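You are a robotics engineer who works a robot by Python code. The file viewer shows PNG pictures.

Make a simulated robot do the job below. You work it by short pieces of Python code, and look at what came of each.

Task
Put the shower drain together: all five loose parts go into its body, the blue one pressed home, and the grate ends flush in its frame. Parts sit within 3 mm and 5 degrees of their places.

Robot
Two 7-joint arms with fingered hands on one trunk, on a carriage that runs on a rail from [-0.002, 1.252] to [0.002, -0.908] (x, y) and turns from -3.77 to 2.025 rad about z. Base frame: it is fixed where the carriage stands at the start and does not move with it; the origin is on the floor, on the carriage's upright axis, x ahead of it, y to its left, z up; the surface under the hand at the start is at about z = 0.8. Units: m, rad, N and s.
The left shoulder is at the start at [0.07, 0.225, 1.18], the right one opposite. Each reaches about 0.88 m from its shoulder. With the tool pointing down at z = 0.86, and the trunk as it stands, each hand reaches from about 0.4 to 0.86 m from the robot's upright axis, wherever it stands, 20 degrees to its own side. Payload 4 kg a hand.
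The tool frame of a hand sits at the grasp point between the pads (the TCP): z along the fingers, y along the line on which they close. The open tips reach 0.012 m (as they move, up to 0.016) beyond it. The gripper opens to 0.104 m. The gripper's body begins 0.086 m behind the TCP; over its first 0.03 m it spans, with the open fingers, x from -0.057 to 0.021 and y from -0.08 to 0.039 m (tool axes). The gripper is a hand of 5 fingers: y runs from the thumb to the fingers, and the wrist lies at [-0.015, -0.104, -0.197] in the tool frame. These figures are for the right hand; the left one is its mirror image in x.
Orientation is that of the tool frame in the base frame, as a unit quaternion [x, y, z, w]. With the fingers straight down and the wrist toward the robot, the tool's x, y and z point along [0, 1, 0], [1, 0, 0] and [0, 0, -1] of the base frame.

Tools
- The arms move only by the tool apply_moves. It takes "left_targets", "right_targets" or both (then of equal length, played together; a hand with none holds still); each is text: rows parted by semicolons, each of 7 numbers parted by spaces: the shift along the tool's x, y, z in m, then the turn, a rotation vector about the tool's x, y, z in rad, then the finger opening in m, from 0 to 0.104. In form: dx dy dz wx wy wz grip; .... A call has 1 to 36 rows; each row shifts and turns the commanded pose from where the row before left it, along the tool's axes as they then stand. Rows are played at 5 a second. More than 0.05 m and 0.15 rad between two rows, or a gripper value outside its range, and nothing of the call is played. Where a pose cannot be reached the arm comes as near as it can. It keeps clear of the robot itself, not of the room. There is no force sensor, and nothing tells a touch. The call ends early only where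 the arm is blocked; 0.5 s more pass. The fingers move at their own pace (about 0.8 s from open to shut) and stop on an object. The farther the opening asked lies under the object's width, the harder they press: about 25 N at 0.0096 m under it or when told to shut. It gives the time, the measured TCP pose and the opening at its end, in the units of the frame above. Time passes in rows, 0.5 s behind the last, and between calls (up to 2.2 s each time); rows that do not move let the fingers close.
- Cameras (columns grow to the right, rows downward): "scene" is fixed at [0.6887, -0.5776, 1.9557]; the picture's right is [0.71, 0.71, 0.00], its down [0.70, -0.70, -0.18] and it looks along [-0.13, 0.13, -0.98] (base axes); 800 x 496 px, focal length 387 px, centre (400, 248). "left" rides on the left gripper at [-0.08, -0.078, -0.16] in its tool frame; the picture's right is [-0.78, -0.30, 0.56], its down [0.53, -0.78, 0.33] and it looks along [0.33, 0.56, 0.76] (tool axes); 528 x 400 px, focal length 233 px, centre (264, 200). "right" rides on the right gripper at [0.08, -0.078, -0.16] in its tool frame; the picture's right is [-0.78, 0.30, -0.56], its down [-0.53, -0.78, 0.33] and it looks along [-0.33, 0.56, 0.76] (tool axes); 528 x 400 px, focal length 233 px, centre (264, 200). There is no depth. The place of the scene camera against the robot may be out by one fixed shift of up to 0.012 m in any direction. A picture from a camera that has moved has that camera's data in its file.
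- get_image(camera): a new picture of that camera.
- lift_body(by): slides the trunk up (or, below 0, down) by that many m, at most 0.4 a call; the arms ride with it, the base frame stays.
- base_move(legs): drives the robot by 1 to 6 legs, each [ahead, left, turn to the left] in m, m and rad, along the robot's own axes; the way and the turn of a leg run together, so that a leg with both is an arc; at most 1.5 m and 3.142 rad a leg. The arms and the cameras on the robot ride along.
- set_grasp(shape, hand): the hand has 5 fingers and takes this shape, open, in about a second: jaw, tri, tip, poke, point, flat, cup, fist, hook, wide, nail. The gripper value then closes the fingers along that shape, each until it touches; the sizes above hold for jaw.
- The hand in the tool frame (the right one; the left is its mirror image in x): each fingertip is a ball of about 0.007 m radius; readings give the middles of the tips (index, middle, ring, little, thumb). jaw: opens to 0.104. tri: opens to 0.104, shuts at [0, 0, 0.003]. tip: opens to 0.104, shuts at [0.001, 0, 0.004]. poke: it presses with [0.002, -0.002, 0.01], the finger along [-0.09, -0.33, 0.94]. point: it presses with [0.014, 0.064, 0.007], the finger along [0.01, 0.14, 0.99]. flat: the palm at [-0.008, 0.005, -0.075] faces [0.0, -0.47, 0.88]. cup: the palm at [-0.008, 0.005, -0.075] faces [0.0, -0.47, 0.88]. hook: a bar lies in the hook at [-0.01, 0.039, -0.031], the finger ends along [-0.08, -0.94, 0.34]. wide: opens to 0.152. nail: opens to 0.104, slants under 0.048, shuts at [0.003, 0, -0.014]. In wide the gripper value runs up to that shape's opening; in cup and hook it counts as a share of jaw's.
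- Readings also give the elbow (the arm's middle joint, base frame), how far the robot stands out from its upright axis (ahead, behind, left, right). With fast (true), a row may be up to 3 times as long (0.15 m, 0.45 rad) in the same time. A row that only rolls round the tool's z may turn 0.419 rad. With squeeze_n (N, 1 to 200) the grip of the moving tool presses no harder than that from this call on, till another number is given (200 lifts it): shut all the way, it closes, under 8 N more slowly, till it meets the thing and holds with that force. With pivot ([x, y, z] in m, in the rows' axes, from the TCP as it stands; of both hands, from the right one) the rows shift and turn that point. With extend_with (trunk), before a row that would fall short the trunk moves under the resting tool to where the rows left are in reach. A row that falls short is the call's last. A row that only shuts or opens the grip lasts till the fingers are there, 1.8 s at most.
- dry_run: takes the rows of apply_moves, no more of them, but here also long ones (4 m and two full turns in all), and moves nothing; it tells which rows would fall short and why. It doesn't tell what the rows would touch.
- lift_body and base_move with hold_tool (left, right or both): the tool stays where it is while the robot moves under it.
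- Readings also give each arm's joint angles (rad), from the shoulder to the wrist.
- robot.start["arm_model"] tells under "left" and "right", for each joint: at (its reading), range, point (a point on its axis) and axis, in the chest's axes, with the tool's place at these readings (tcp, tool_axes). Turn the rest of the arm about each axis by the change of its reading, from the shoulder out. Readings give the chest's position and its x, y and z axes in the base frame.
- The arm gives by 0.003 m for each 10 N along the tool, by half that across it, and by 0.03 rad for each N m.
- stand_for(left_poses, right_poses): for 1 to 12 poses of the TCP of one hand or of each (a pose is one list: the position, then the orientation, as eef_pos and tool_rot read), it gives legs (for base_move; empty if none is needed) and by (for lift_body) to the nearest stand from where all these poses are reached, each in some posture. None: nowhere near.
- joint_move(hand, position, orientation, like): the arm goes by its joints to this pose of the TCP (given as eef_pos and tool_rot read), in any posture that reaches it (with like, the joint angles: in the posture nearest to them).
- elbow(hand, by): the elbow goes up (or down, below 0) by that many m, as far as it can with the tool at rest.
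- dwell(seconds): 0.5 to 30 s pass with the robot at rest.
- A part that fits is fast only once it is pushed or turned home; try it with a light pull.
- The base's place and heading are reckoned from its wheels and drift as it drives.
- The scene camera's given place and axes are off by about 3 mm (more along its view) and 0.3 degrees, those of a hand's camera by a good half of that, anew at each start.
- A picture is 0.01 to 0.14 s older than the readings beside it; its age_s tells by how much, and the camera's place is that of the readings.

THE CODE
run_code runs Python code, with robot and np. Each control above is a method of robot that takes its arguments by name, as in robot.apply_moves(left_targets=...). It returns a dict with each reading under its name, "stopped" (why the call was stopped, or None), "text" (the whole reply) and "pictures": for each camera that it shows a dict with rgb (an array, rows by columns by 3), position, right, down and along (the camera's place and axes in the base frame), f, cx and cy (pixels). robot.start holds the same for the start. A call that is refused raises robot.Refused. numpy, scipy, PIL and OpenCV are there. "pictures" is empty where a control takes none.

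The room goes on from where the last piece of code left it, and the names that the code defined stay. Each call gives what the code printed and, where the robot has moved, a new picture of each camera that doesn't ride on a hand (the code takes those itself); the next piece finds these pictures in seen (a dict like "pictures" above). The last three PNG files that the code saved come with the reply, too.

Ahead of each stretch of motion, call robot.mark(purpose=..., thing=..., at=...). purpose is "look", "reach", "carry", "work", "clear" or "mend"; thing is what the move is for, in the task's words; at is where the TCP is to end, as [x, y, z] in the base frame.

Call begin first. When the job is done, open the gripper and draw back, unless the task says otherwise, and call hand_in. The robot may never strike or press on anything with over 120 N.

Request:
begin()

```text
The code runs in /workdir/runs/start0.
time_s: 0.0
left_eef_pos: [0.6245, -0.0081, 1.1845]
left_tool_rot: [0.707, 0.707, 0.0, 0.0]
left_gripper_width: 0.1034
left_shape: jaw
left_fingertips: [[-0.0065, 0.058, 0.0033], [0.0108, 0.0592, 0.0039], [0.0286, 0.06, 0.0001], [0.0424, 0.0571, -0.0187], [0.0008, -0.0589, 0.0024]]
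left_joint angles: [1.944, 0.234, -1.494, 1.351, -1.833, 1.525, -2.028]
left_elbow: [0.3808, 0.2856, 1.3049]
right_eef_pos: [0.4025, -0.4772, 1.1387]
right_tool_rot: [0.707, 0.707, 0.0, 0.0]
right_gripper_width: 0.1036
right_shape: jaw
right_fingertips: [[0.0062, 0.0575, 0.0031], [-0.0112, 0.0593, 0.0036], [-0.0284, 0.0595, 0.0008], [-0.0436, 0.0569, -0.0198], [-0.0003, -0.0595, 0.002]]
right_joint angles: [0.175, 1.253, 0.651, 2.021, 1.379, -1.831, 0.255]
right_elbow: [0.1023, -0.5511, 1.0876]
trunk travel left (down, up): [-0.675, 0.265]
robot x, y, heading: [0.0031, 0.0002, 0.003]
stands out: [0.701, 0.228, 1.472, 1.128]
chest position: [-0.0002, 0.0006, 1.1806]
chest axes: [[1.0, 0.0, 0.0], [0.0, 1.0, 0.0], [0.0, 0.0, 1.0]]
at 0 s; pictures: scene
```

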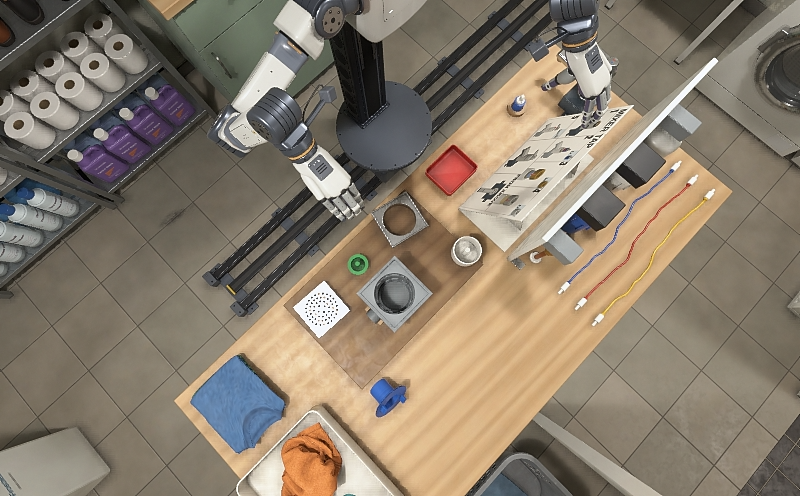

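```python
from PIL import Image
import numpy as np
print(robot.start.keys())
print(robot.start['arm_model'])
P={}
for c in ['scene','left','right']:
    r=robot.get_image(camera=c)
    p=r['pictures'][c]; P[c]=p
    print(c,{k:v for k,v in p.items() if k!='rgb'})
Image.fromarray(P['left']['rgb']).resize((1056,800),Image.LANCZOS).save('l.png')
Image.fromarray(P['right']['rgb']).resize((1056,800),Image.LANCZOS).save('r.png')
Image.fromarray(P['scene']['rgb']).crop((270,170,520,440)).resize((1000,1080),Image.LANCZOS).save('s.png')
```

```text
dict_keys(['stopped', 'text', 'time_s', 'left_eef_pos', 'left_tool_rot', 'left_gripper_width', 'left_shape', 'left_fingertips', 'left_joint angles', 'left_elbow', 'right_eef_pos', 'right_tool_rot', 'right_gripper_width', 'right_shape', 'right_fingertips', 'right_joint angles', 'right_elbow', 'trunk travel left (down, up)', 'robot x, y, heading', 'stands out', 'chest position', 'chest axes', 'pictures', 'arm_model'])
{'left': {'at': [1.9436, 0.23318, -1.4947, 1.35054, -1.83207, 1.52472, -2.02825], 'range': [[-1.15192, 2.96706], [-0.40143, 2.56563], [-2.56563, 2.56563], [0.03491, 2.51327], [-2.86234, 2.86234], [-2.00713, 2.00713], [-3.00197, 3.00197]], 'point': [[0.07, 0.155, 0.0], [0.07, 0.225, 0.0], [0.1624, 0.2486, 0.0362], [0.3818, 0.2842, 0.1236], [0.4376, 0.2012, 0.1532], [0.5204, 0.0062, 0.203], [0.5534, 0.0062, 0.159]], 'axis': [[0.0, -1.0, 0.0], [-0.3643, 0.0, 0.9313], [-0.9061, -0.2311, -0.3544], [0.3796, -0.074, -0.9222], [-0.3804, 0.8961, -0.2285], [0.7166, 0.4418, 0.5397], [-0.6015, -0.0003, 0.7989]], 'slides': [False, False, False, False, False, False, False], 'tcp': [0.6247, -0.0088, 0.0057], 'tool_axes': [[-0.0003, 1.0, 0.0002], [1.0, 0.0003, -0.0004], [-0.0004, 0.0002, -1.0]]}, 'right': {'at': [0.17453, 1.2528, 0.65101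, 2.02109, 1.37829, -1.83155, 0.25395], 'range': [[-1.15192, 2.96706], [-0.40143, 2.56563], [-2.56563, 2.56563], [0.03491, 2.51327], [-2.86234, 2.86234], [-2.00713, 2.00713], [-3.00197, 3.00197]], 'point': [[0.07, -0.155, 0.0], [0.07, -0.225, 0.0], [0.0755, -0.3219, -0.0314], [0.1021, -0.5517, -0.0906], [0.1696, -0.5456, -0.0113], [0.2984, -0.4928, 0.156], [0.3315, -0.4928, 0.112]], 'axis': [[0.0, -1.0, 0.0], [-0.9848, 0.0, -0.1737], [0.0543, -0.9498, -0.308], [-0.728, -0.2488, 0.6389], [0.5917, 0.2428, 0.7688], [0.2006, -0.9679, 0.1513], [0.6018, -0.0001, -0.7986]], 'slides': [False, False, False, False, False, False, False], 'tcp': [0.4028, -0.4778, -0.0413], 'tool_axes': [[0.0001, 1.0, 0.0], [1.0, -0.0001, 0.0], [0.0, 0.0, -1.0]]}}
scene {'position': array([ 0.6887, -0.5776,  1.9557]), 'right': array([0.7071, 0.7071, 0.    ]), 'down': array([ 0.6955, -0.6955, -0.1805]), 'along': array([-0.1276,  0.1276, -0.9836]), 'f': 386.8, 'cx': 400.0, 'cy': 248.0, 'age_s': 0.014}
left {'position': array([ 0.5473, -0.0874,  1.3472]), 'right': array([-0.2956, -0.7764, -0.5565]), 'down': array([-0.7764,  0.5347, -0.3336]), 'along': array([ 0.5566,  0.3334, -0.7609]), 'f': 233.0, 'cx': 264.0, 'cy': 200.0, 'age_s': 0.024}
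right {'position': array([ 0.3243, -0.3974,  1.2982]), 'right': array([ 0.2962, -0.776 ,  0.5569]), 'down': array([-0.7763, -0.5353, -0.3329]), 'along': array([ 0.5564, -0.3337, -0.7609]), 'f': 233.0, 'cx': 264.0, 'cy': 200.0, 'age_s': 0.022}
at 0 s; pictures: l.png, r.png, s.png
```

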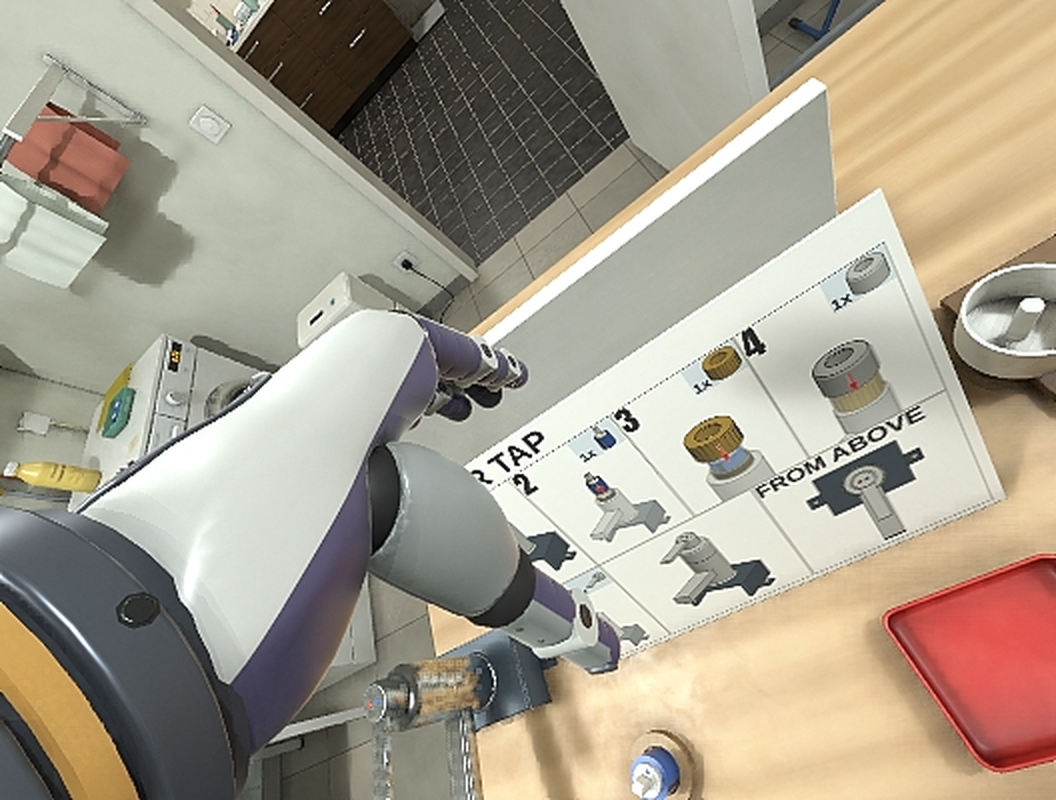

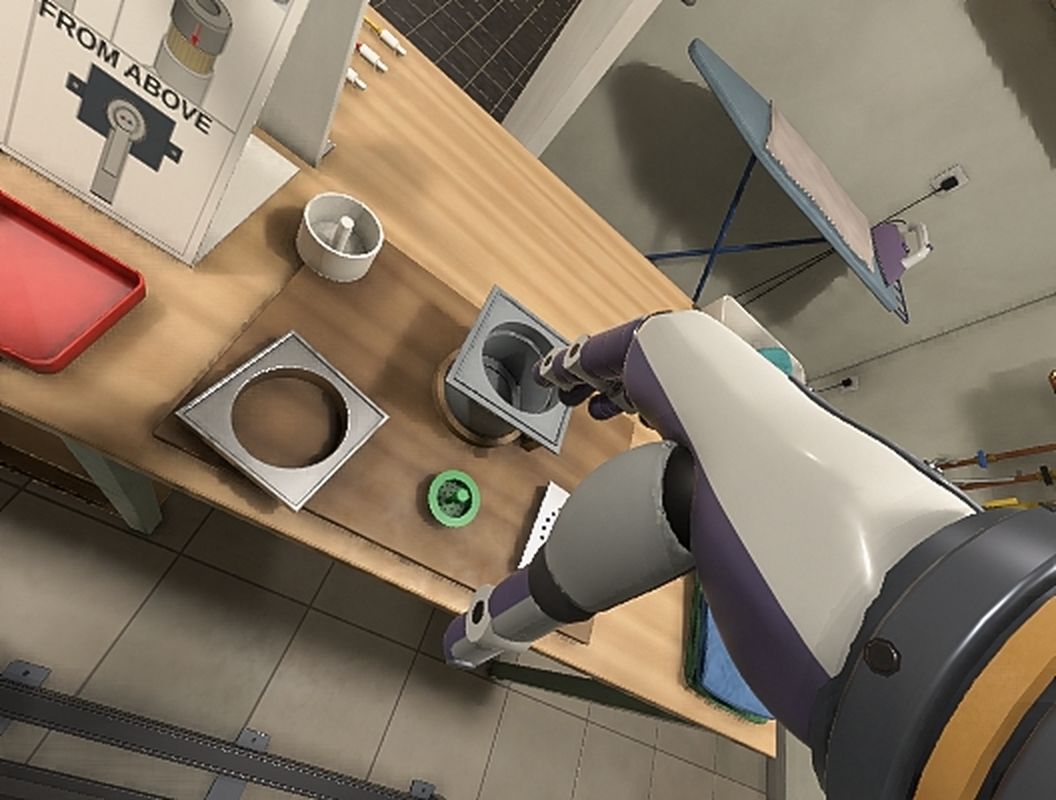

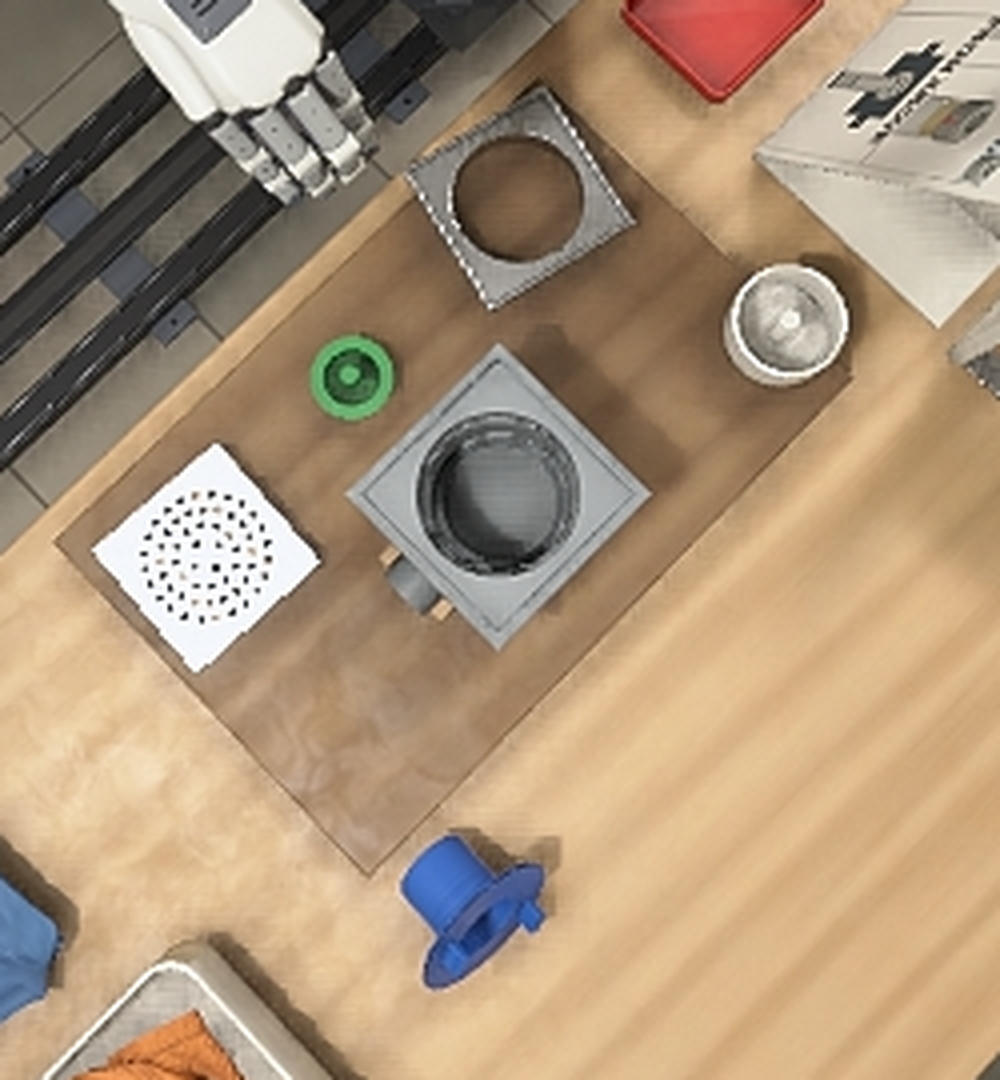

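```python
import cv2
def crop(p,box,s,name,grid=10):
    im=p['rgb'] if isinstance(p,dict) else p
    x0,y0,x1,y1=box
    c=cv2.resize(im[y0:y1,x0:x1],None,fx=s,fy=s,interpolation=cv2.INTER_CUBIC)
    c=np.ascontiguousarray(c)
    if grid:
        for x in range((x0//grid+1)*grid,x1,grid):
            X=int((x-x0+0.5)*s); cv2.line(c,(X,0),(X,8),(255,255,0),1); cv2.putText(c,str(x),(X-12,20),0,0.4,(255,255,0),1)
        for y in range((y0//grid+1)*grid,y1,grid):
            Y=int((y-y0+0.5)*s); cv2.line(c,(0,Y),(8,Y),(255,255,0),1); cv2.putText(c,str(y),(10,Y+4),0,0.4,(255,255,0),1)
    Image.fromarray(c).save(name); return c
def avg(c,n=6):
    ps=[robot.get_image(camera=c)['pictures'][c] for i in range(n)]
    p=dict(ps[-1]); p['rgb']=np.mean([q['rgb'].astype(float) for q in ps],0).round().astype(np.uint8); return p
S0=avg('scene'); R0=avg('right'); L0=avg('left')
crop(S0,(355,365,425,430),14,'a.png')
crop(R0,(80,85,300,275),5,'b.png')
crop(S0,(345,245,445,345),10,'c.png')
```

```text
at 0 s; pictures: a.png, b.png, c.png
```

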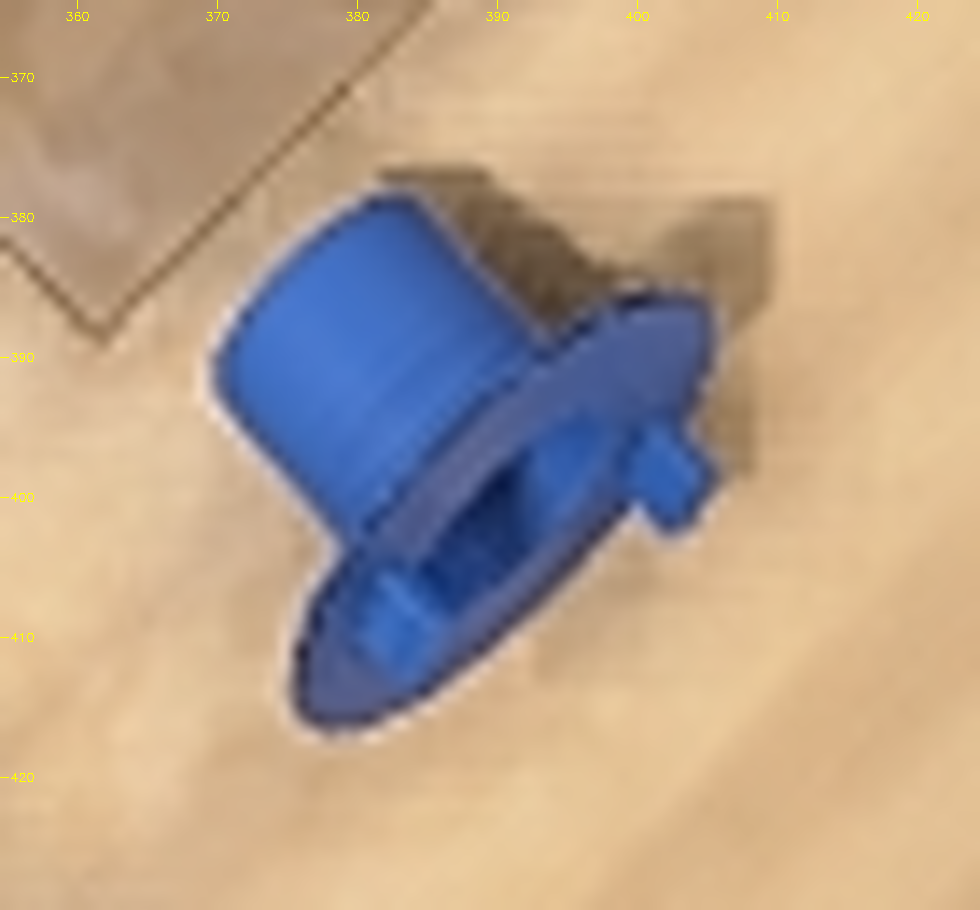

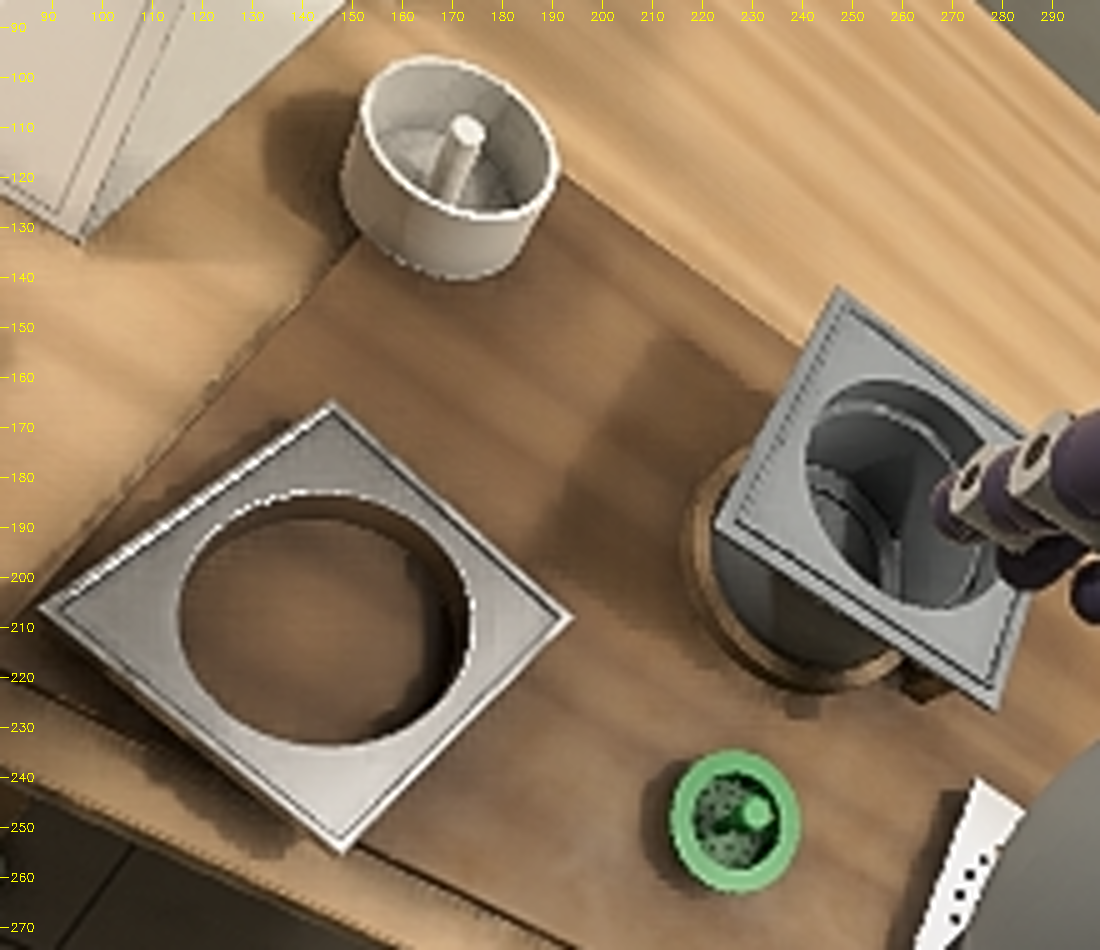

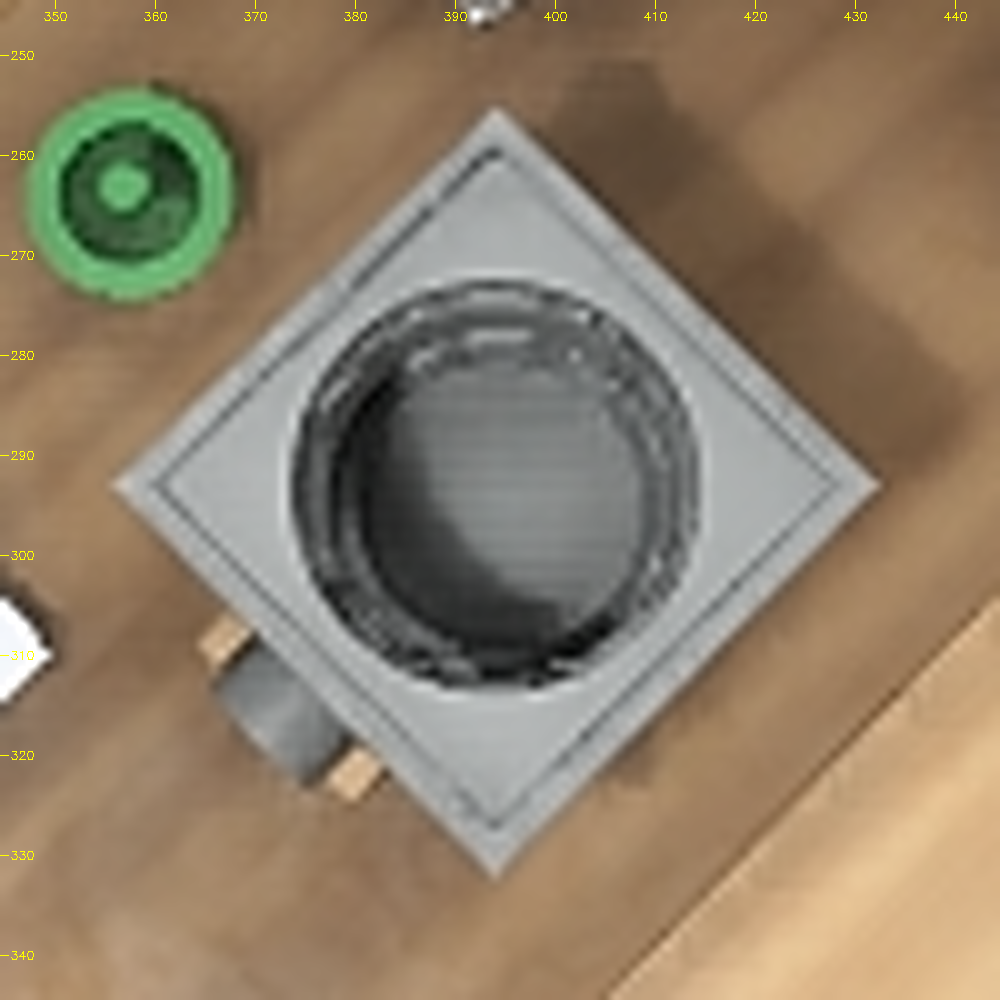

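```python
crop(S0,(365,183,490,275),8,'a.png')
crop(S0,(280,245,380,345),10,'b.png')
crop(R0,(200,130,320,300),7,'c.png')
```

```text
at 0 s; pictures: a.png, b.png, c.png
```

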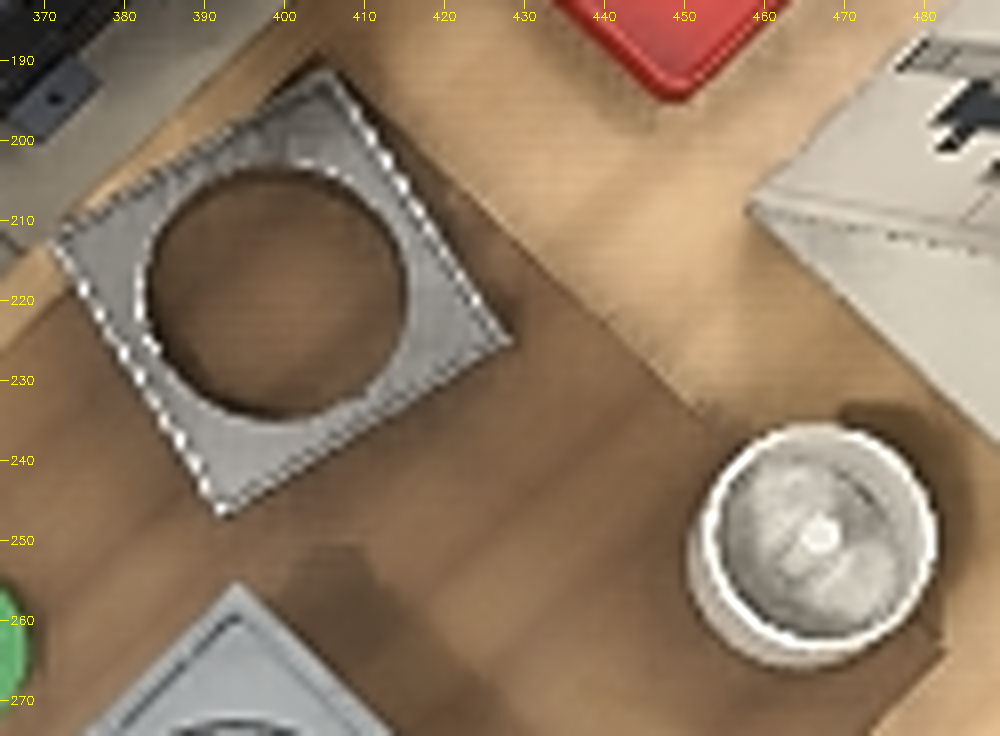

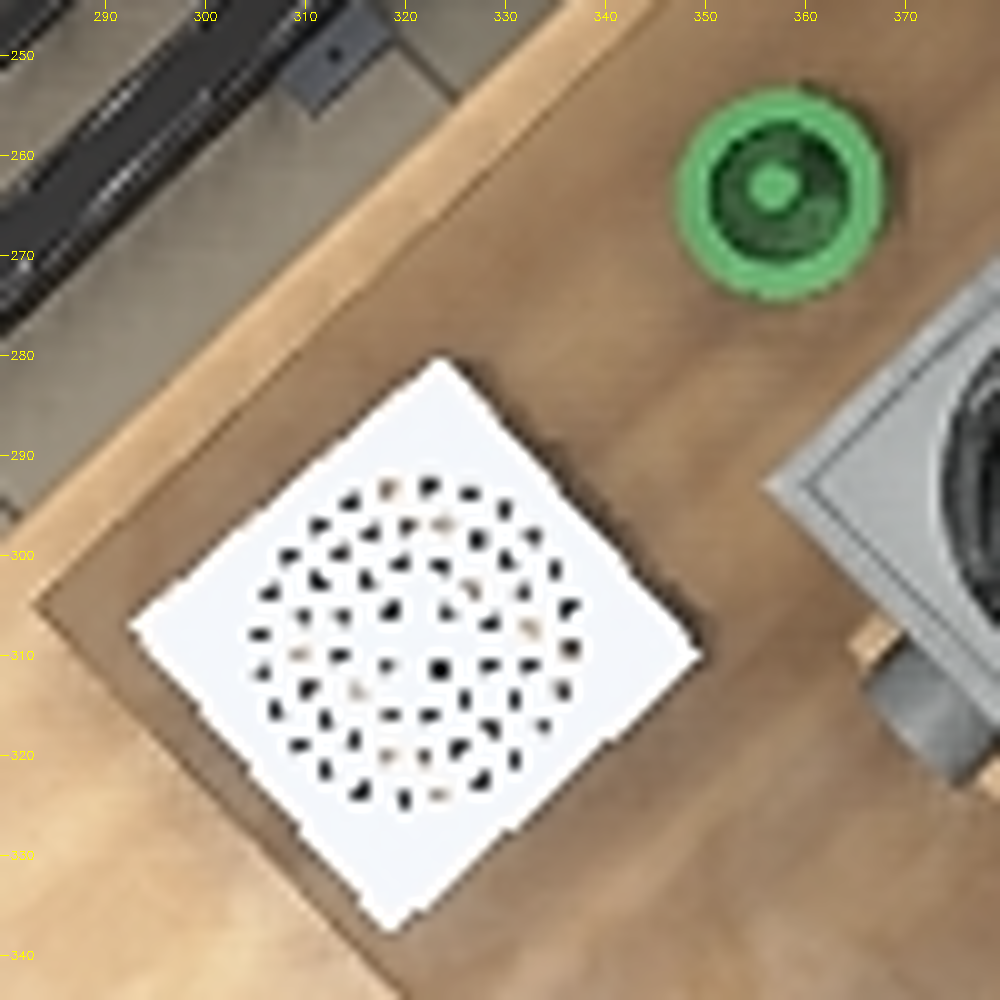

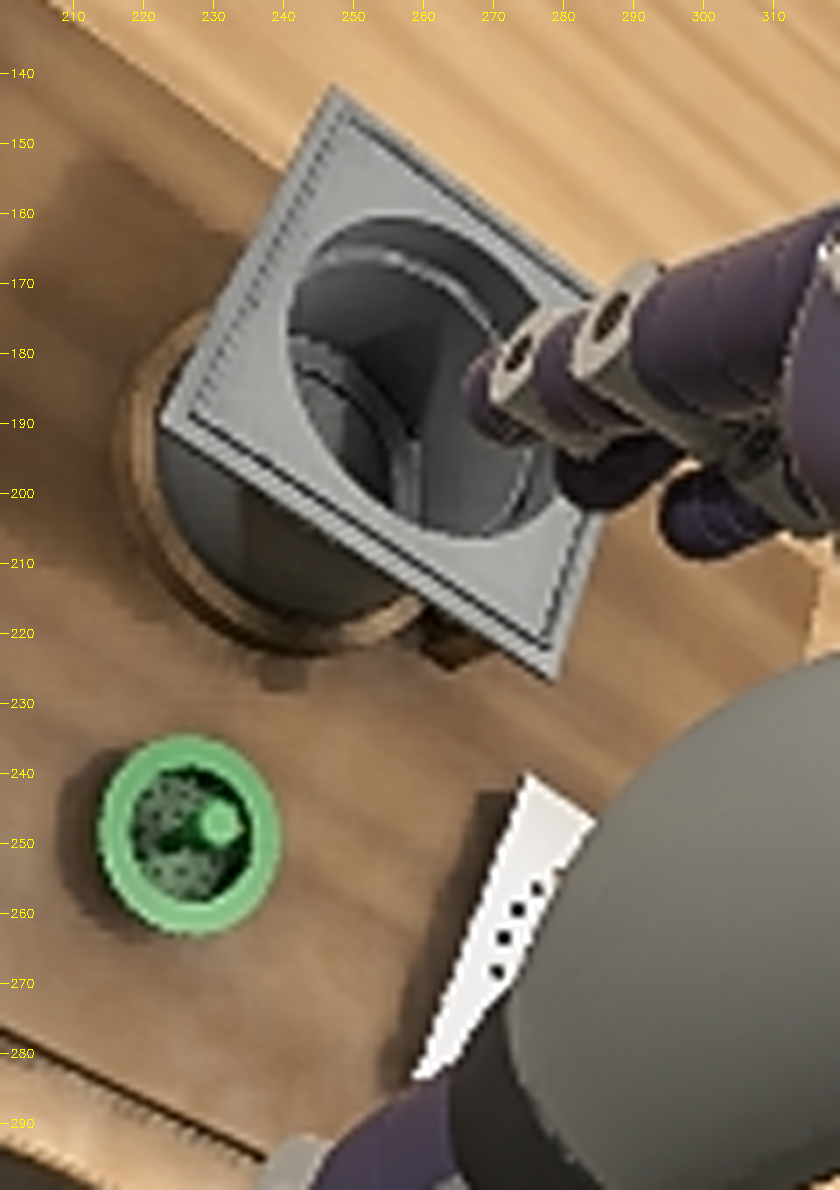

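```python
from scipy.spatial.transform import Rotation as Rot
from scipy.optimize import least_squares
np.set_printoptions(precision=4,suppress=True,linewidth=150)
def ray(p,u,v):
    d=np.array(p['along'])+np.array(p['right'])*(u-p['cx'])/p['f']+np.array(p['down'])*(v-p['cy'])/p['f']
    return np.array(p['position']),d/np.linalg.norm(d)
def onz(p,u,v,z):
    o,d=ray(p,u,v); return o+d*(z-o[2])/d[2]
def proj(p,X):
    d=np.asarray(X,float)-p['position']; w=d@p['along']
    return np.stack([p['cx']+p['f']*(d@p['right'])/w,p['cy']+p['f']*(d@p['down'])/w],-1)
def tri(*obs):
    A=np.zeros((3,3));b=np.zeros(3);rs=[]
    for p,u,v in obs:
        o,d=ray(p,u,v);M=np.eye(3)-np.outer(d,d);A+=M;b+=M@o;rs.append((o,M))
    X=np.linalg.solve(A,b); return X,[round(np.linalg.norm(M@(X-o)),4) for o,M in rs]
pairs={'body++':((433.1,293.6),(247.7,142.1)),'body-+':((394.5,255.5),(222.9,190.0)),'body--':((356,293.6),(279.3,227.6)),
'fr-+':((405.6,191.3),(87.6,206.6)),'fr++':((429.3,225.8),(146.4,165)),'fr+-':((392.8,247.8),(194.8,208.4)),'fr--':((371.3,213),(148.4,256)),
'post':((467.5,250.1),(173.6,111.4)),'knob':((357.5,263.6),(231.7,247.5)),'greenrim':((358.1,264.4),(227.2,249.3)),
'grate++':((350.3,310.5),(275.3,240.2)),'grate-+':((324,280.4),(258.6,284.5)),'cuprim':((467.2,250.2),(171.6,112.3))}
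for k,(a,b) in pairs.items(): print(k,*tri((S0,*a),(R0,*b)))
for nm,uv in {'mat+-':(362.1,389.2),'mat--':(283.3,305.5),'mat++':(483.3,264.6)}.items(): print(nm,onz(S0,*uv,0.8))
print('blue',onz(S0,391,401.5,0.85),onz(S0,377,385,0.825))
print([onz(S0,*uv,0.82) for uv in [(350.3,310.5),(324,280.4),(292.7,307.5),(318.9,338.5)]])
crop(R0,(0,150,330,400),3,'a.png',20)
crop(L0,(440,110,528,210),10,'b.png')
```

```text
body++ [ 0.7033 -0.4712  0.9261] [np.float64(0.0024), np.float64(0.0024)]
body-+ [ 0.559  -0.4713  0.9305] [np.float64(0.0019), np.float64(0.0019)]
body-- [ 0.5593 -0.6139  0.928 ] [np.float64(0.0008), np.float64(0.0008)]
fr-+ [ 0.4381 -0.307   0.8627] [np.float64(0.0032), np.float64(0.0032)]
fr++ [ 0.5593 -0.3315  0.8546] [np.float64(0.004), np.float64(0.004)]
fr+- [ 0.5307 -0.4522  0.8608] [np.float64(0.0026), np.float64(0.0026)]
fr-- [ 0.4127 -0.4246  0.8624] [np.float64(0.0033), np.float64(0.0033)]
post [ 0.6881 -0.3103  0.8792] [np.float64(0.0029), np.float64(0.0029)]
knob [ 0.4937 -0.5547  0.87  ] [np.float64(0.0013), np.float64(0.0013)]
greenrim [ 0.4932 -0.5545  0.8502] [np.float64(0.0011), np.float64(0.0011)]
grate++ [ 0.5726 -0.6605  0.8487] [np.float64(0.0003), np.float64(0.0003)]
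grate-+ [ 0.4584 -0.6542  0.8488] [np.float64(0.0008), np.float64(0.0008)]
cuprim [ 0.6877 -0.3084  0.873 ] [np.float64(0.0018), np.float64(0.0018)]
mat+- [ 0.7515 -0.793   0.8   ]
mat-- [ 0.417  -0.7939  0.8   ]
mat++ [ 0.7523 -0.2861  0.8   ]
blue [ 0.827  -0.7503  0.85  ] [ 0.7715 -0.7511  0.825 ]
[array([ 0.5697, -0.6624,  0.82  ]), array([ 0.4519, -0.6567,  0.82  ]), array([ 0.4453, -0.7747,  0.82  ]), array([ 0.5635, -0.7806,  0.82  ])]
at 0 s; pictures: a.png, b.png
```

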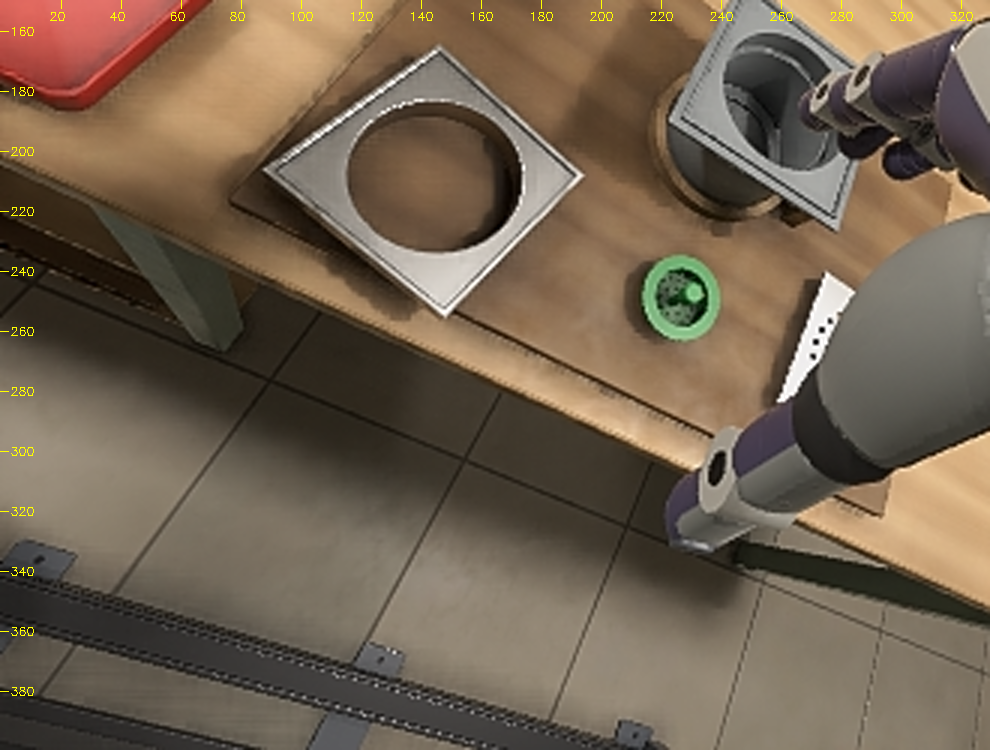

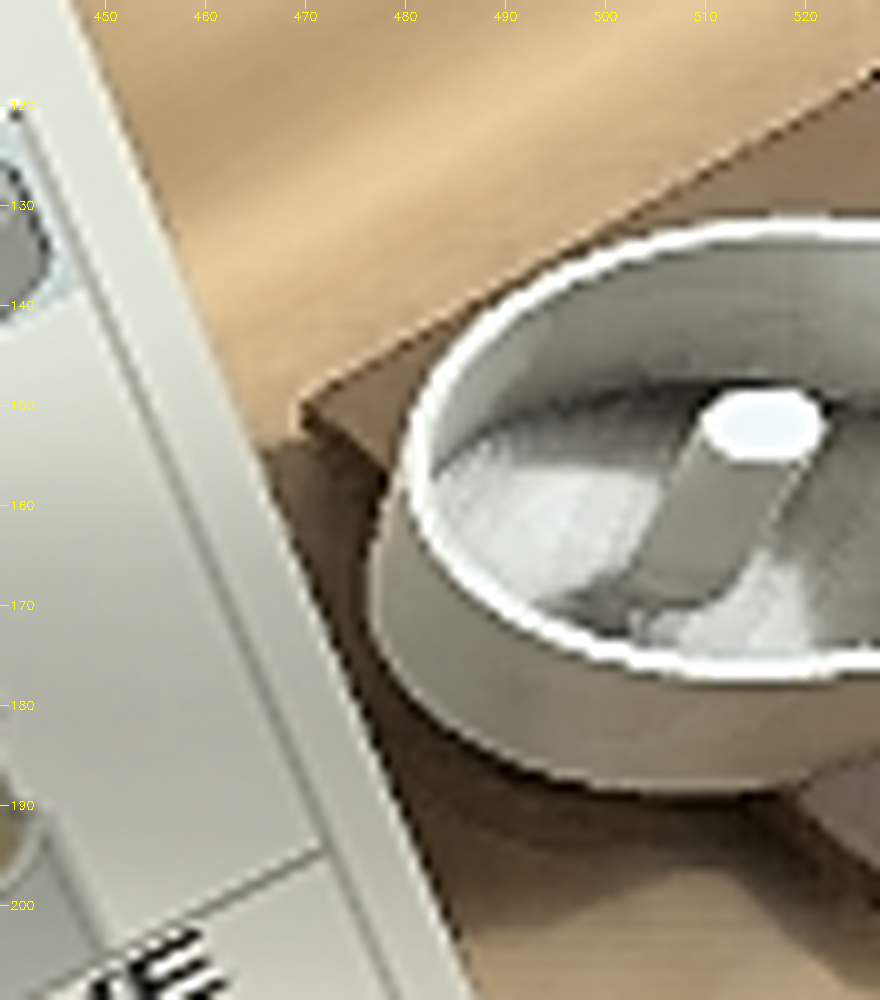

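```python
crop(S0,(440,20,740,290),4,'a.png',20)
crop(R0,(0,0,220,200),5,'b.png',20)
crop(L0,(220,20,528,300),4,'c.png',20)
print(tri((S0,467.5,250.1),(R0,173.6,111.4),(L0,516.3,152.5)))
print(tri((R0,173.6,111.4),(L0,516.3,152.5)))
print(tri((S0,483.3,264.6),(L0,470,151.2)))
print(tri((S0,283.3,305.5),(R0,294,321.7)))
```

```text
(array([ 0.6888, -0.3101,  0.8789]), [np.float64(0.0029), np.float64(0.003), np.float64(0.0011)])
(array([ 0.6913, -0.3123,  0.8745]), [np.float64(0.0), np.float64(0.0)])
(array([ 0.7503, -0.2926,  0.8244]), [np.float64(0.0007), np.float64(0.0007)])
(array([ 0.4256, -0.7872,  0.8286]), [np.float64(0.0022), np.float64(0.0022)])
at 0 s; pictures: a.png, b.png, c.png
```

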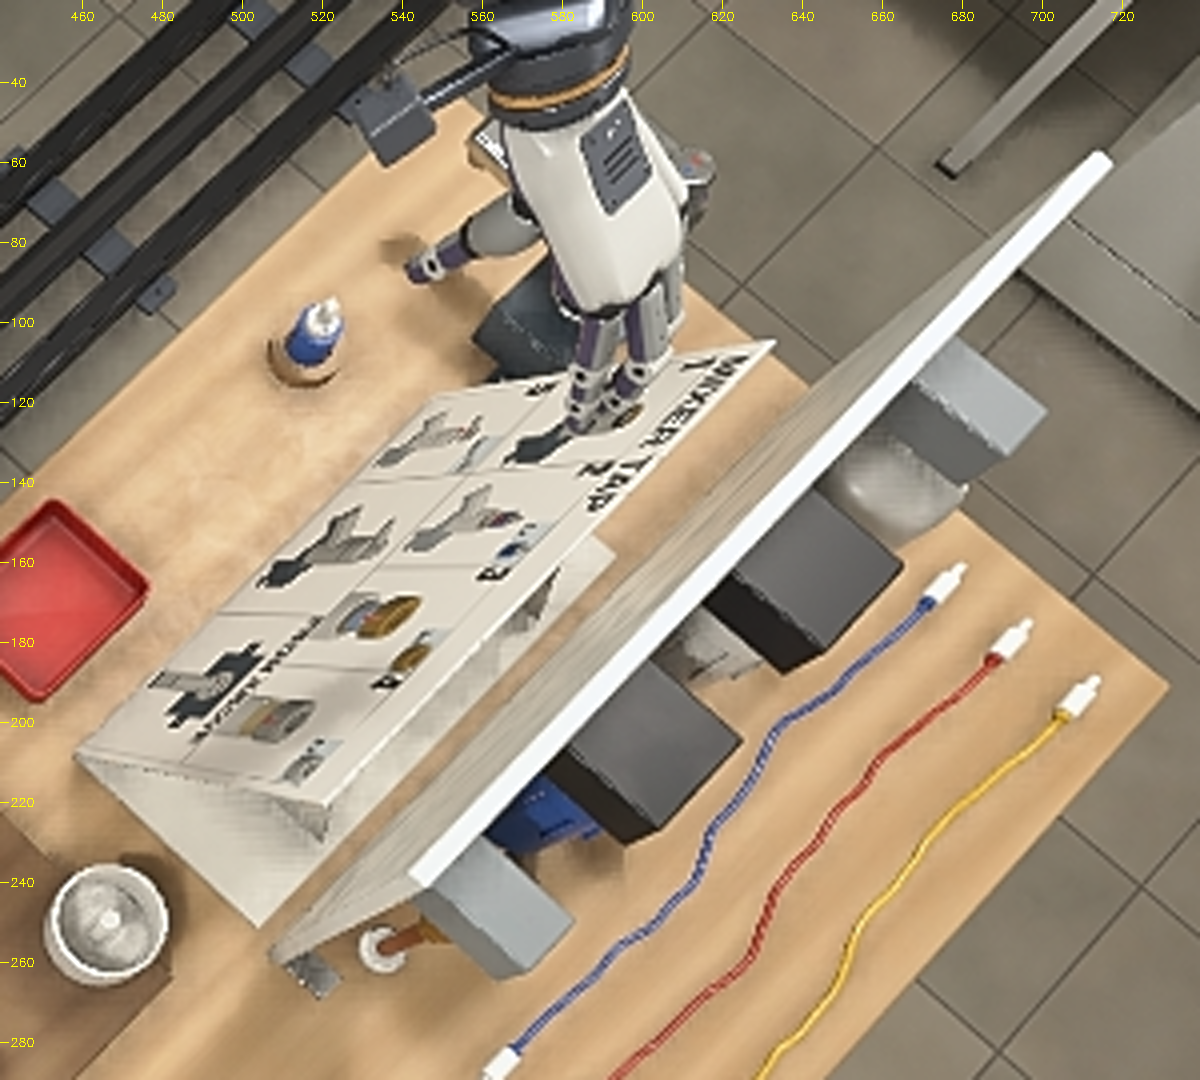

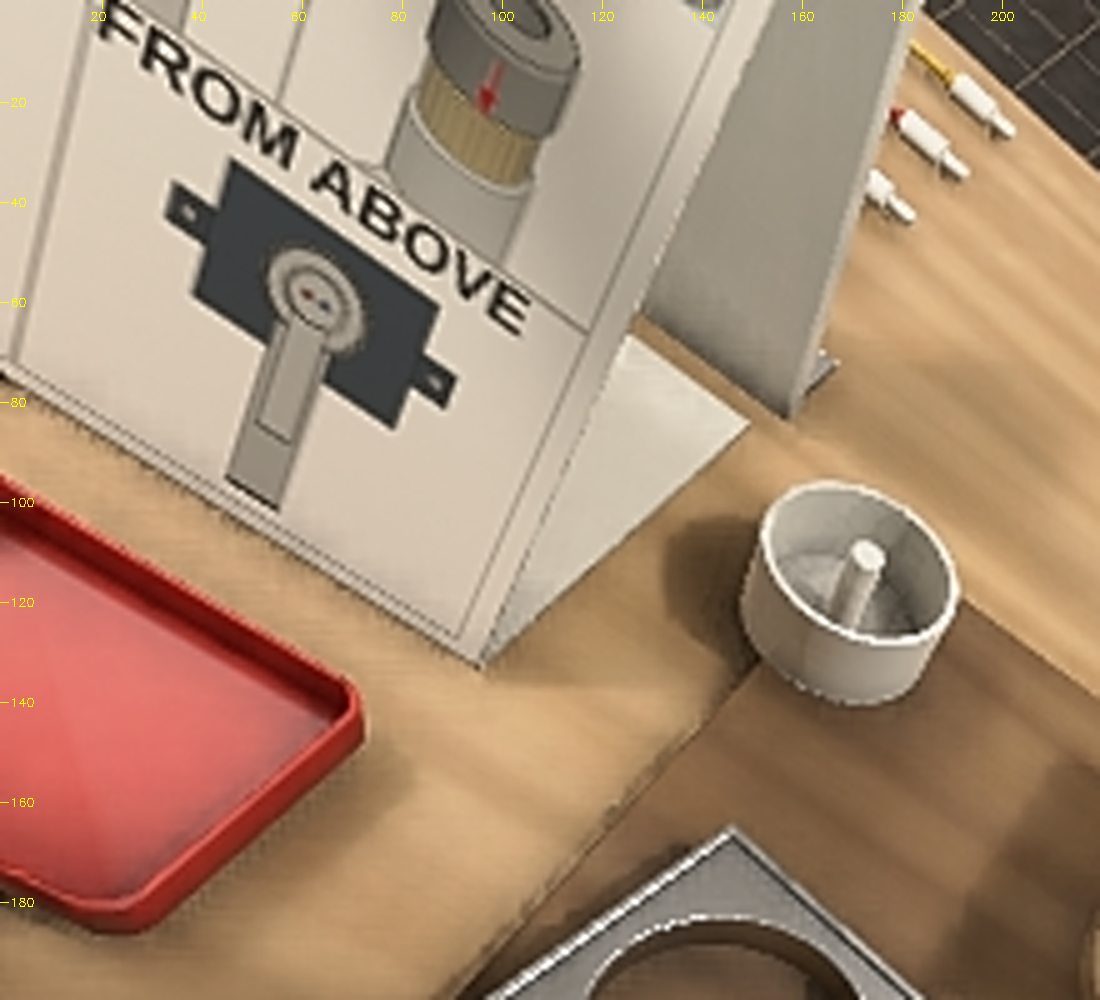

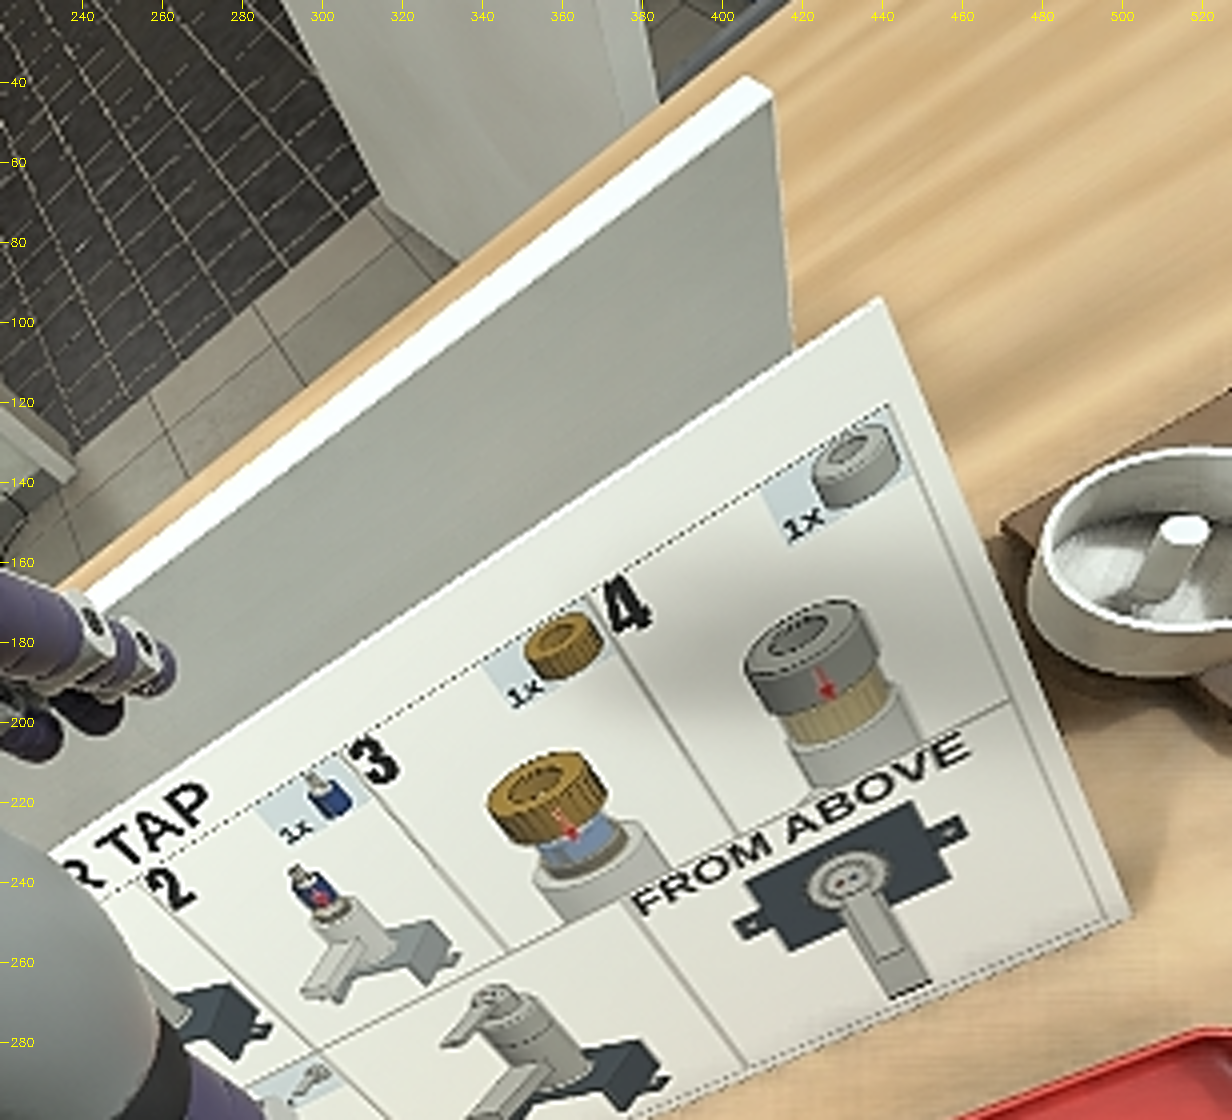

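```python
OBS={k:[('S0',a),('R0',b)] for k,(a,b) in pairs.items() if k not in ('cuprim','greenrim','grate-+')}
OBS['post'].append(('L0',(516.3,152.5)))
OBS['mat++']=[('S0',(483.3,264.6)),('L0',(470,151.2))]
OBS['mat--']=[('S0',(283.3,305.5)),('R0',(294,321.7))]
OBS['cardfr']=[('S0',(458.5,209)),('R0',(96.6,133.8)),('L0',(503.3,249.3))]
OBS['cardrr']=[('S0',(504.8,251.8)),('R0',(150,84.8))]
OBS['cardtop']=[('S0',(521.8,221.2)),('L0',(440,94))]
OBS['boardtop']=[('S0',(542,239)),('L0',(413.3,44))]
OBS['boardbot']=[('S0',(508,259)),('R0',(157.6,84))]
PIC={'S0':S0,'R0':R0,'L0':L0}
def corr(p,x,local=True):
    q=dict(p);A=np.array([p['right'],p['down'],p['along']]).T
    A2=A@Rot.from_rotvec(x[3:6]).as_matrix()
    q['position']=np.array(p['position'])+A@x[:3];q['right'],q['down'],q['along']=A2.T;return q
names=list(OBS)
X0=np.array([tri(*[(PIC[c],*uv) for c,uv in OBS[k]])[0] for k in names])
def res(x):
    C={c:corr(PIC[c],x[6*i:6*i+6]) for i,c in enumerate(['S0','R0','L0'])};X=x[18:].reshape(-1,3)
    r=[(proj(C[c],X[j])-uv)/0.4 for j,k in enumerate(names) for c,uv in OBS[k]]
    sig=np.r_[[0.007]*3,[0.005]*3,[0.002]*3,[0.003]*3,[0.002]*3,[0.003]*3]
    g=dict(zip(names,X))
    ex=[(g['body++'][2]-g['body-+'][2])/.0005,(g['body--'][2]-g['body-+'][2])/.0005,(g['mat++'][2]-g['mat--'][2])/.0005,(g['cardfr'][2]-g['cardrr'][2])/.001]+[(g['fr-+'][2]-g[k][2])/.0005 for k in ['fr++','fr+-','fr--']]
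    return np.r_[np.ravel(r),x[:18]/sig,ex]
s=least_squares(res,np.r_[np.zeros(18),X0.ravel()],loss='soft_l1')
print(s.x[:18].reshape(3,6),s.cost)
for k,X in zip(names,s.x[18:].reshape(-1,3)):print(k,X)
CAL={'scene':s.x[:6],'right':s.x[6:12],'left':s.x[12:18]}
AM=robot.start['arm_model']
def fk(h,q):
    m=AM[h];R=np.eye(3);t=np.zeros(3);pts=[]
    for i in range(7):
        p=np.array(m['point'][i]);a=np.array(m['axis'][i]);a=a/np.linalg.norm(a)
        pts.append(R@p+t)
        Ri=Rot.from_rotvec(a*(q[i]-m['at'][i])).as_matrix()
        t=t+R@(p-Ri@p);R=R@Ri
    return R@np.array(m['tcp'])+t,R@np.array(m['tool_axes']).T,np.array(pts)
print(fk('right',robot.start['right_joint angles'])[:2])
```

```text
[[-0.0005  0.0048  0.0029 -0.0023 -0.001  -0.0049]
 [-0.      0.0001 -0.0026 -0.0001 -0.0006  0.0003]
 [ 0.0004 -0.0005  0.0012  0.0009 -0.0005  0.0001]] 7.940716066514829
body++ [ 0.7077 -0.4738  0.9209]
body-+ [ 0.5634 -0.4745  0.9209]
body-- [ 0.5633 -0.619   0.9208]
fr-+ [ 0.4401 -0.306   0.8474]
fr++ [ 0.5619 -0.3331  0.8474]
fr+- [ 0.5347 -0.4552  0.8475]
fr-- [ 0.4133 -0.4275  0.8474]
post [ 0.6918 -0.3116  0.8748]
knob [ 0.497  -0.5599  0.8577]
grate++ [ 0.577  -0.6664  0.839 ]
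mat++ [ 0.7539 -0.296   0.8161]
mat-- [ 0.4281 -0.7963  0.8161]
cardfr [ 0.5831 -0.2225  0.8072]
cardrr [ 0.7737 -0.2201  0.8073]
cardtop [ 0.7329 -0.2209  1.0698]
boardtop [ 0.7919 -0.2311  1.1008]
boardbot [ 0.7955 -0.2281  0.8027]
(array([ 0.4029, -0.4776, -0.041 ]), array([[ 0.0004,  1.    ,  0.0008],
       [ 1.    , -0.0004,  0.001 ],
       [ 0.001 ,  0.0008, -1.    ]]))
at 0 s; pictures: none, as the robot has not moved
```

```python
def Rdown(yaw=0):
    c,s=np.cos(np.radians(yaw)),np.sin(np.radians(yaw))
    return np.array([[-s,c,0],[c,s,0],[0,0,-1.]]).T
def Rax(ax,deg): 
    ax=np.array(ax,float);return Rot.from_rotvec(ax/np.linalg.norm(ax)*np.radians(deg)).as_matrix()
def ik(h,p,R,q0,chest,w0=0.02):
    m=AM[h];lo,hi=np.array(m['range']).T;q0=np.clip(q0,lo+.051,hi-.051)
    def f(q):
        pp,RR,_=fk(h,q);return np.r_[(pp+chest-p)*10,Rot.from_matrix(RR@R.T).as_rotvec()*3,(q-q0)*w0]
    s=least_squares(f,q0,bounds=(lo+.05,hi-.05));return s.x,np.linalg.norm(s.fun[:3])/10,np.linalg.norm(s.fun[3:6])/3
ch=np.array([0,-0.45,1.18])
Rb=Rax([0,-1,0],26)@Rdown(-90)
Rcup=Rax([0,0,1],37)@Rax([0,-1,0],90)@Rdown(-90)
def chain(h,seq,ch,q):
    pp,RR,_=fk(h,q);pp=pp+ch
    for nm,p,R in seq:
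        p=np.array(p);w=Rot.from_matrix(R@RR.T).as_rotvec();worst=0
        for t in np.linspace(0,1,9)[1:]:
            q,e,er=ik(h,pp+(p-pp)*t,Rot.from_rotvec(w*t).as_matrix()@RR,q,ch);worst=max(worst,e+er*.1)
        print(h,nm,q.round(2),'err',round(worst,4),'elbow',(fk(h,q)[2][3]+ch).round(2));pp,RR=p,R
chain('right',[('preblue',(0.75,-0.755,0.95),Rb),('blue',(0.795,-0.755,0.845),Rb),('up',(0.75,-0.755,0.95),Rb),('hand',(0.6,-0.66,1.0),Rcup),('green',(0.497,-0.56,0.85),Rdown(20)),('body',(0.635,-0.546,0.92),Rdown(20)),('grate',(0.517,-0.72,0.83),Rdown(0))],ch,np.array(AM['right']['at']))
chain('left',[('cup',(0.692,-0.312,0.865),Rdown(-10)),('above',(0.635,-0.546,1.0),Rdown(-30)),('body',(0.635,-0.546,0.87),Rdown(-30)),('hand',(0.6,-0.66,1.05),Rdown(-45)),('frame',(0.488,-0.38,0.84),Rdown(-12))],ch,np.array(AM['left']['at']))
pose=lambda p,R:list(map(float,p))+list(map(float,Rot.from_matrix(R).as_quat()))
r=robot.stand_for(left_poses=[pose((0.692,-0.312,0.865),Rdown(-10)),pose((0.635,-0.546,0.87),Rdown(-30)),pose((0.6,-0.66,1.05),Rdown(-45)),pose((0.488,-0.38,0.84),Rdown(-12))],right_poses=[pose((0.795,-0.755,0.845),Rb),pose((0.6,-0.66,1.0),Rcup),pose((0.497,-0.56,0.85),Rdown(20)),pose((0.517,-0.72,0.83),Rdown(0))])
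print(r['text'])
```

```text
right preblue [ 1.03  0.27 -0.59  1.1  -0.09 -1.73  1.91] err 0.0 elbow [ 0.36 -0.75  1.02]
right blue [ 1.1   0.12 -0.63  0.54 -0.14 -1.32  2.03] err 0.0 elbow [ 0.38 -0.7   1.04]
right up [ 1.03  0.27 -0.59  1.1  -0.09 -1.73  1.91] err 0.0 elbow [ 0.36 -0.75  1.02]
right hand [ 0.07  0.51 -0.29  2.09 -0.44 -0.63  2.46] err 0.0 elbow [ 0.11 -0.84  0.88]
right green [ 0.93  0.79 -1.26  2.09  0.6  -1.23  0.94] err 0.0 elbow [ 0.28 -0.9   1.03]
right body [ 1.17  0.58 -1.19  1.63  0.86 -1.21  0.65] err 0.0 elbow [ 0.34 -0.84  1.07]
right grate [ 0.83  1.11 -1.18  2.04  0.6  -1.09  1.06] err 0.0 elbow [ 0.2  -0.97  1.07]
left cup [ 1.44  0.55 -1.72  1.36 -2.14  0.86 -2.25] err 0.0 elbow [ 0.37 -0.06  1.14]
left above [ 1.63  0.15 -1.61  1.32 -1.93  1.06 -2.38] err 0.0 elbow [ 0.41 -0.19  1.2 ]
left body [ 1.44  0.12 -1.72  1.26 -2.12  0.88 -2.3 ] err 0.0 elbow [ 0.41 -0.2   1.13]
left hand [ 1.68 -0.12 -1.51  1.07 -1.78  1.08 -2.67] err 0.0 elbow [ 0.4  -0.29  1.22]
left frame [ 1.35  0.65 -1.8   2.08 -2.57  1.22 -1.67] err 0.0 elbow [ 0.35 -0.04  1.11]
legs: [[0.0009, -0.4507, 0.0]]
by: -0.1
at 0 s; pictures: scene
```

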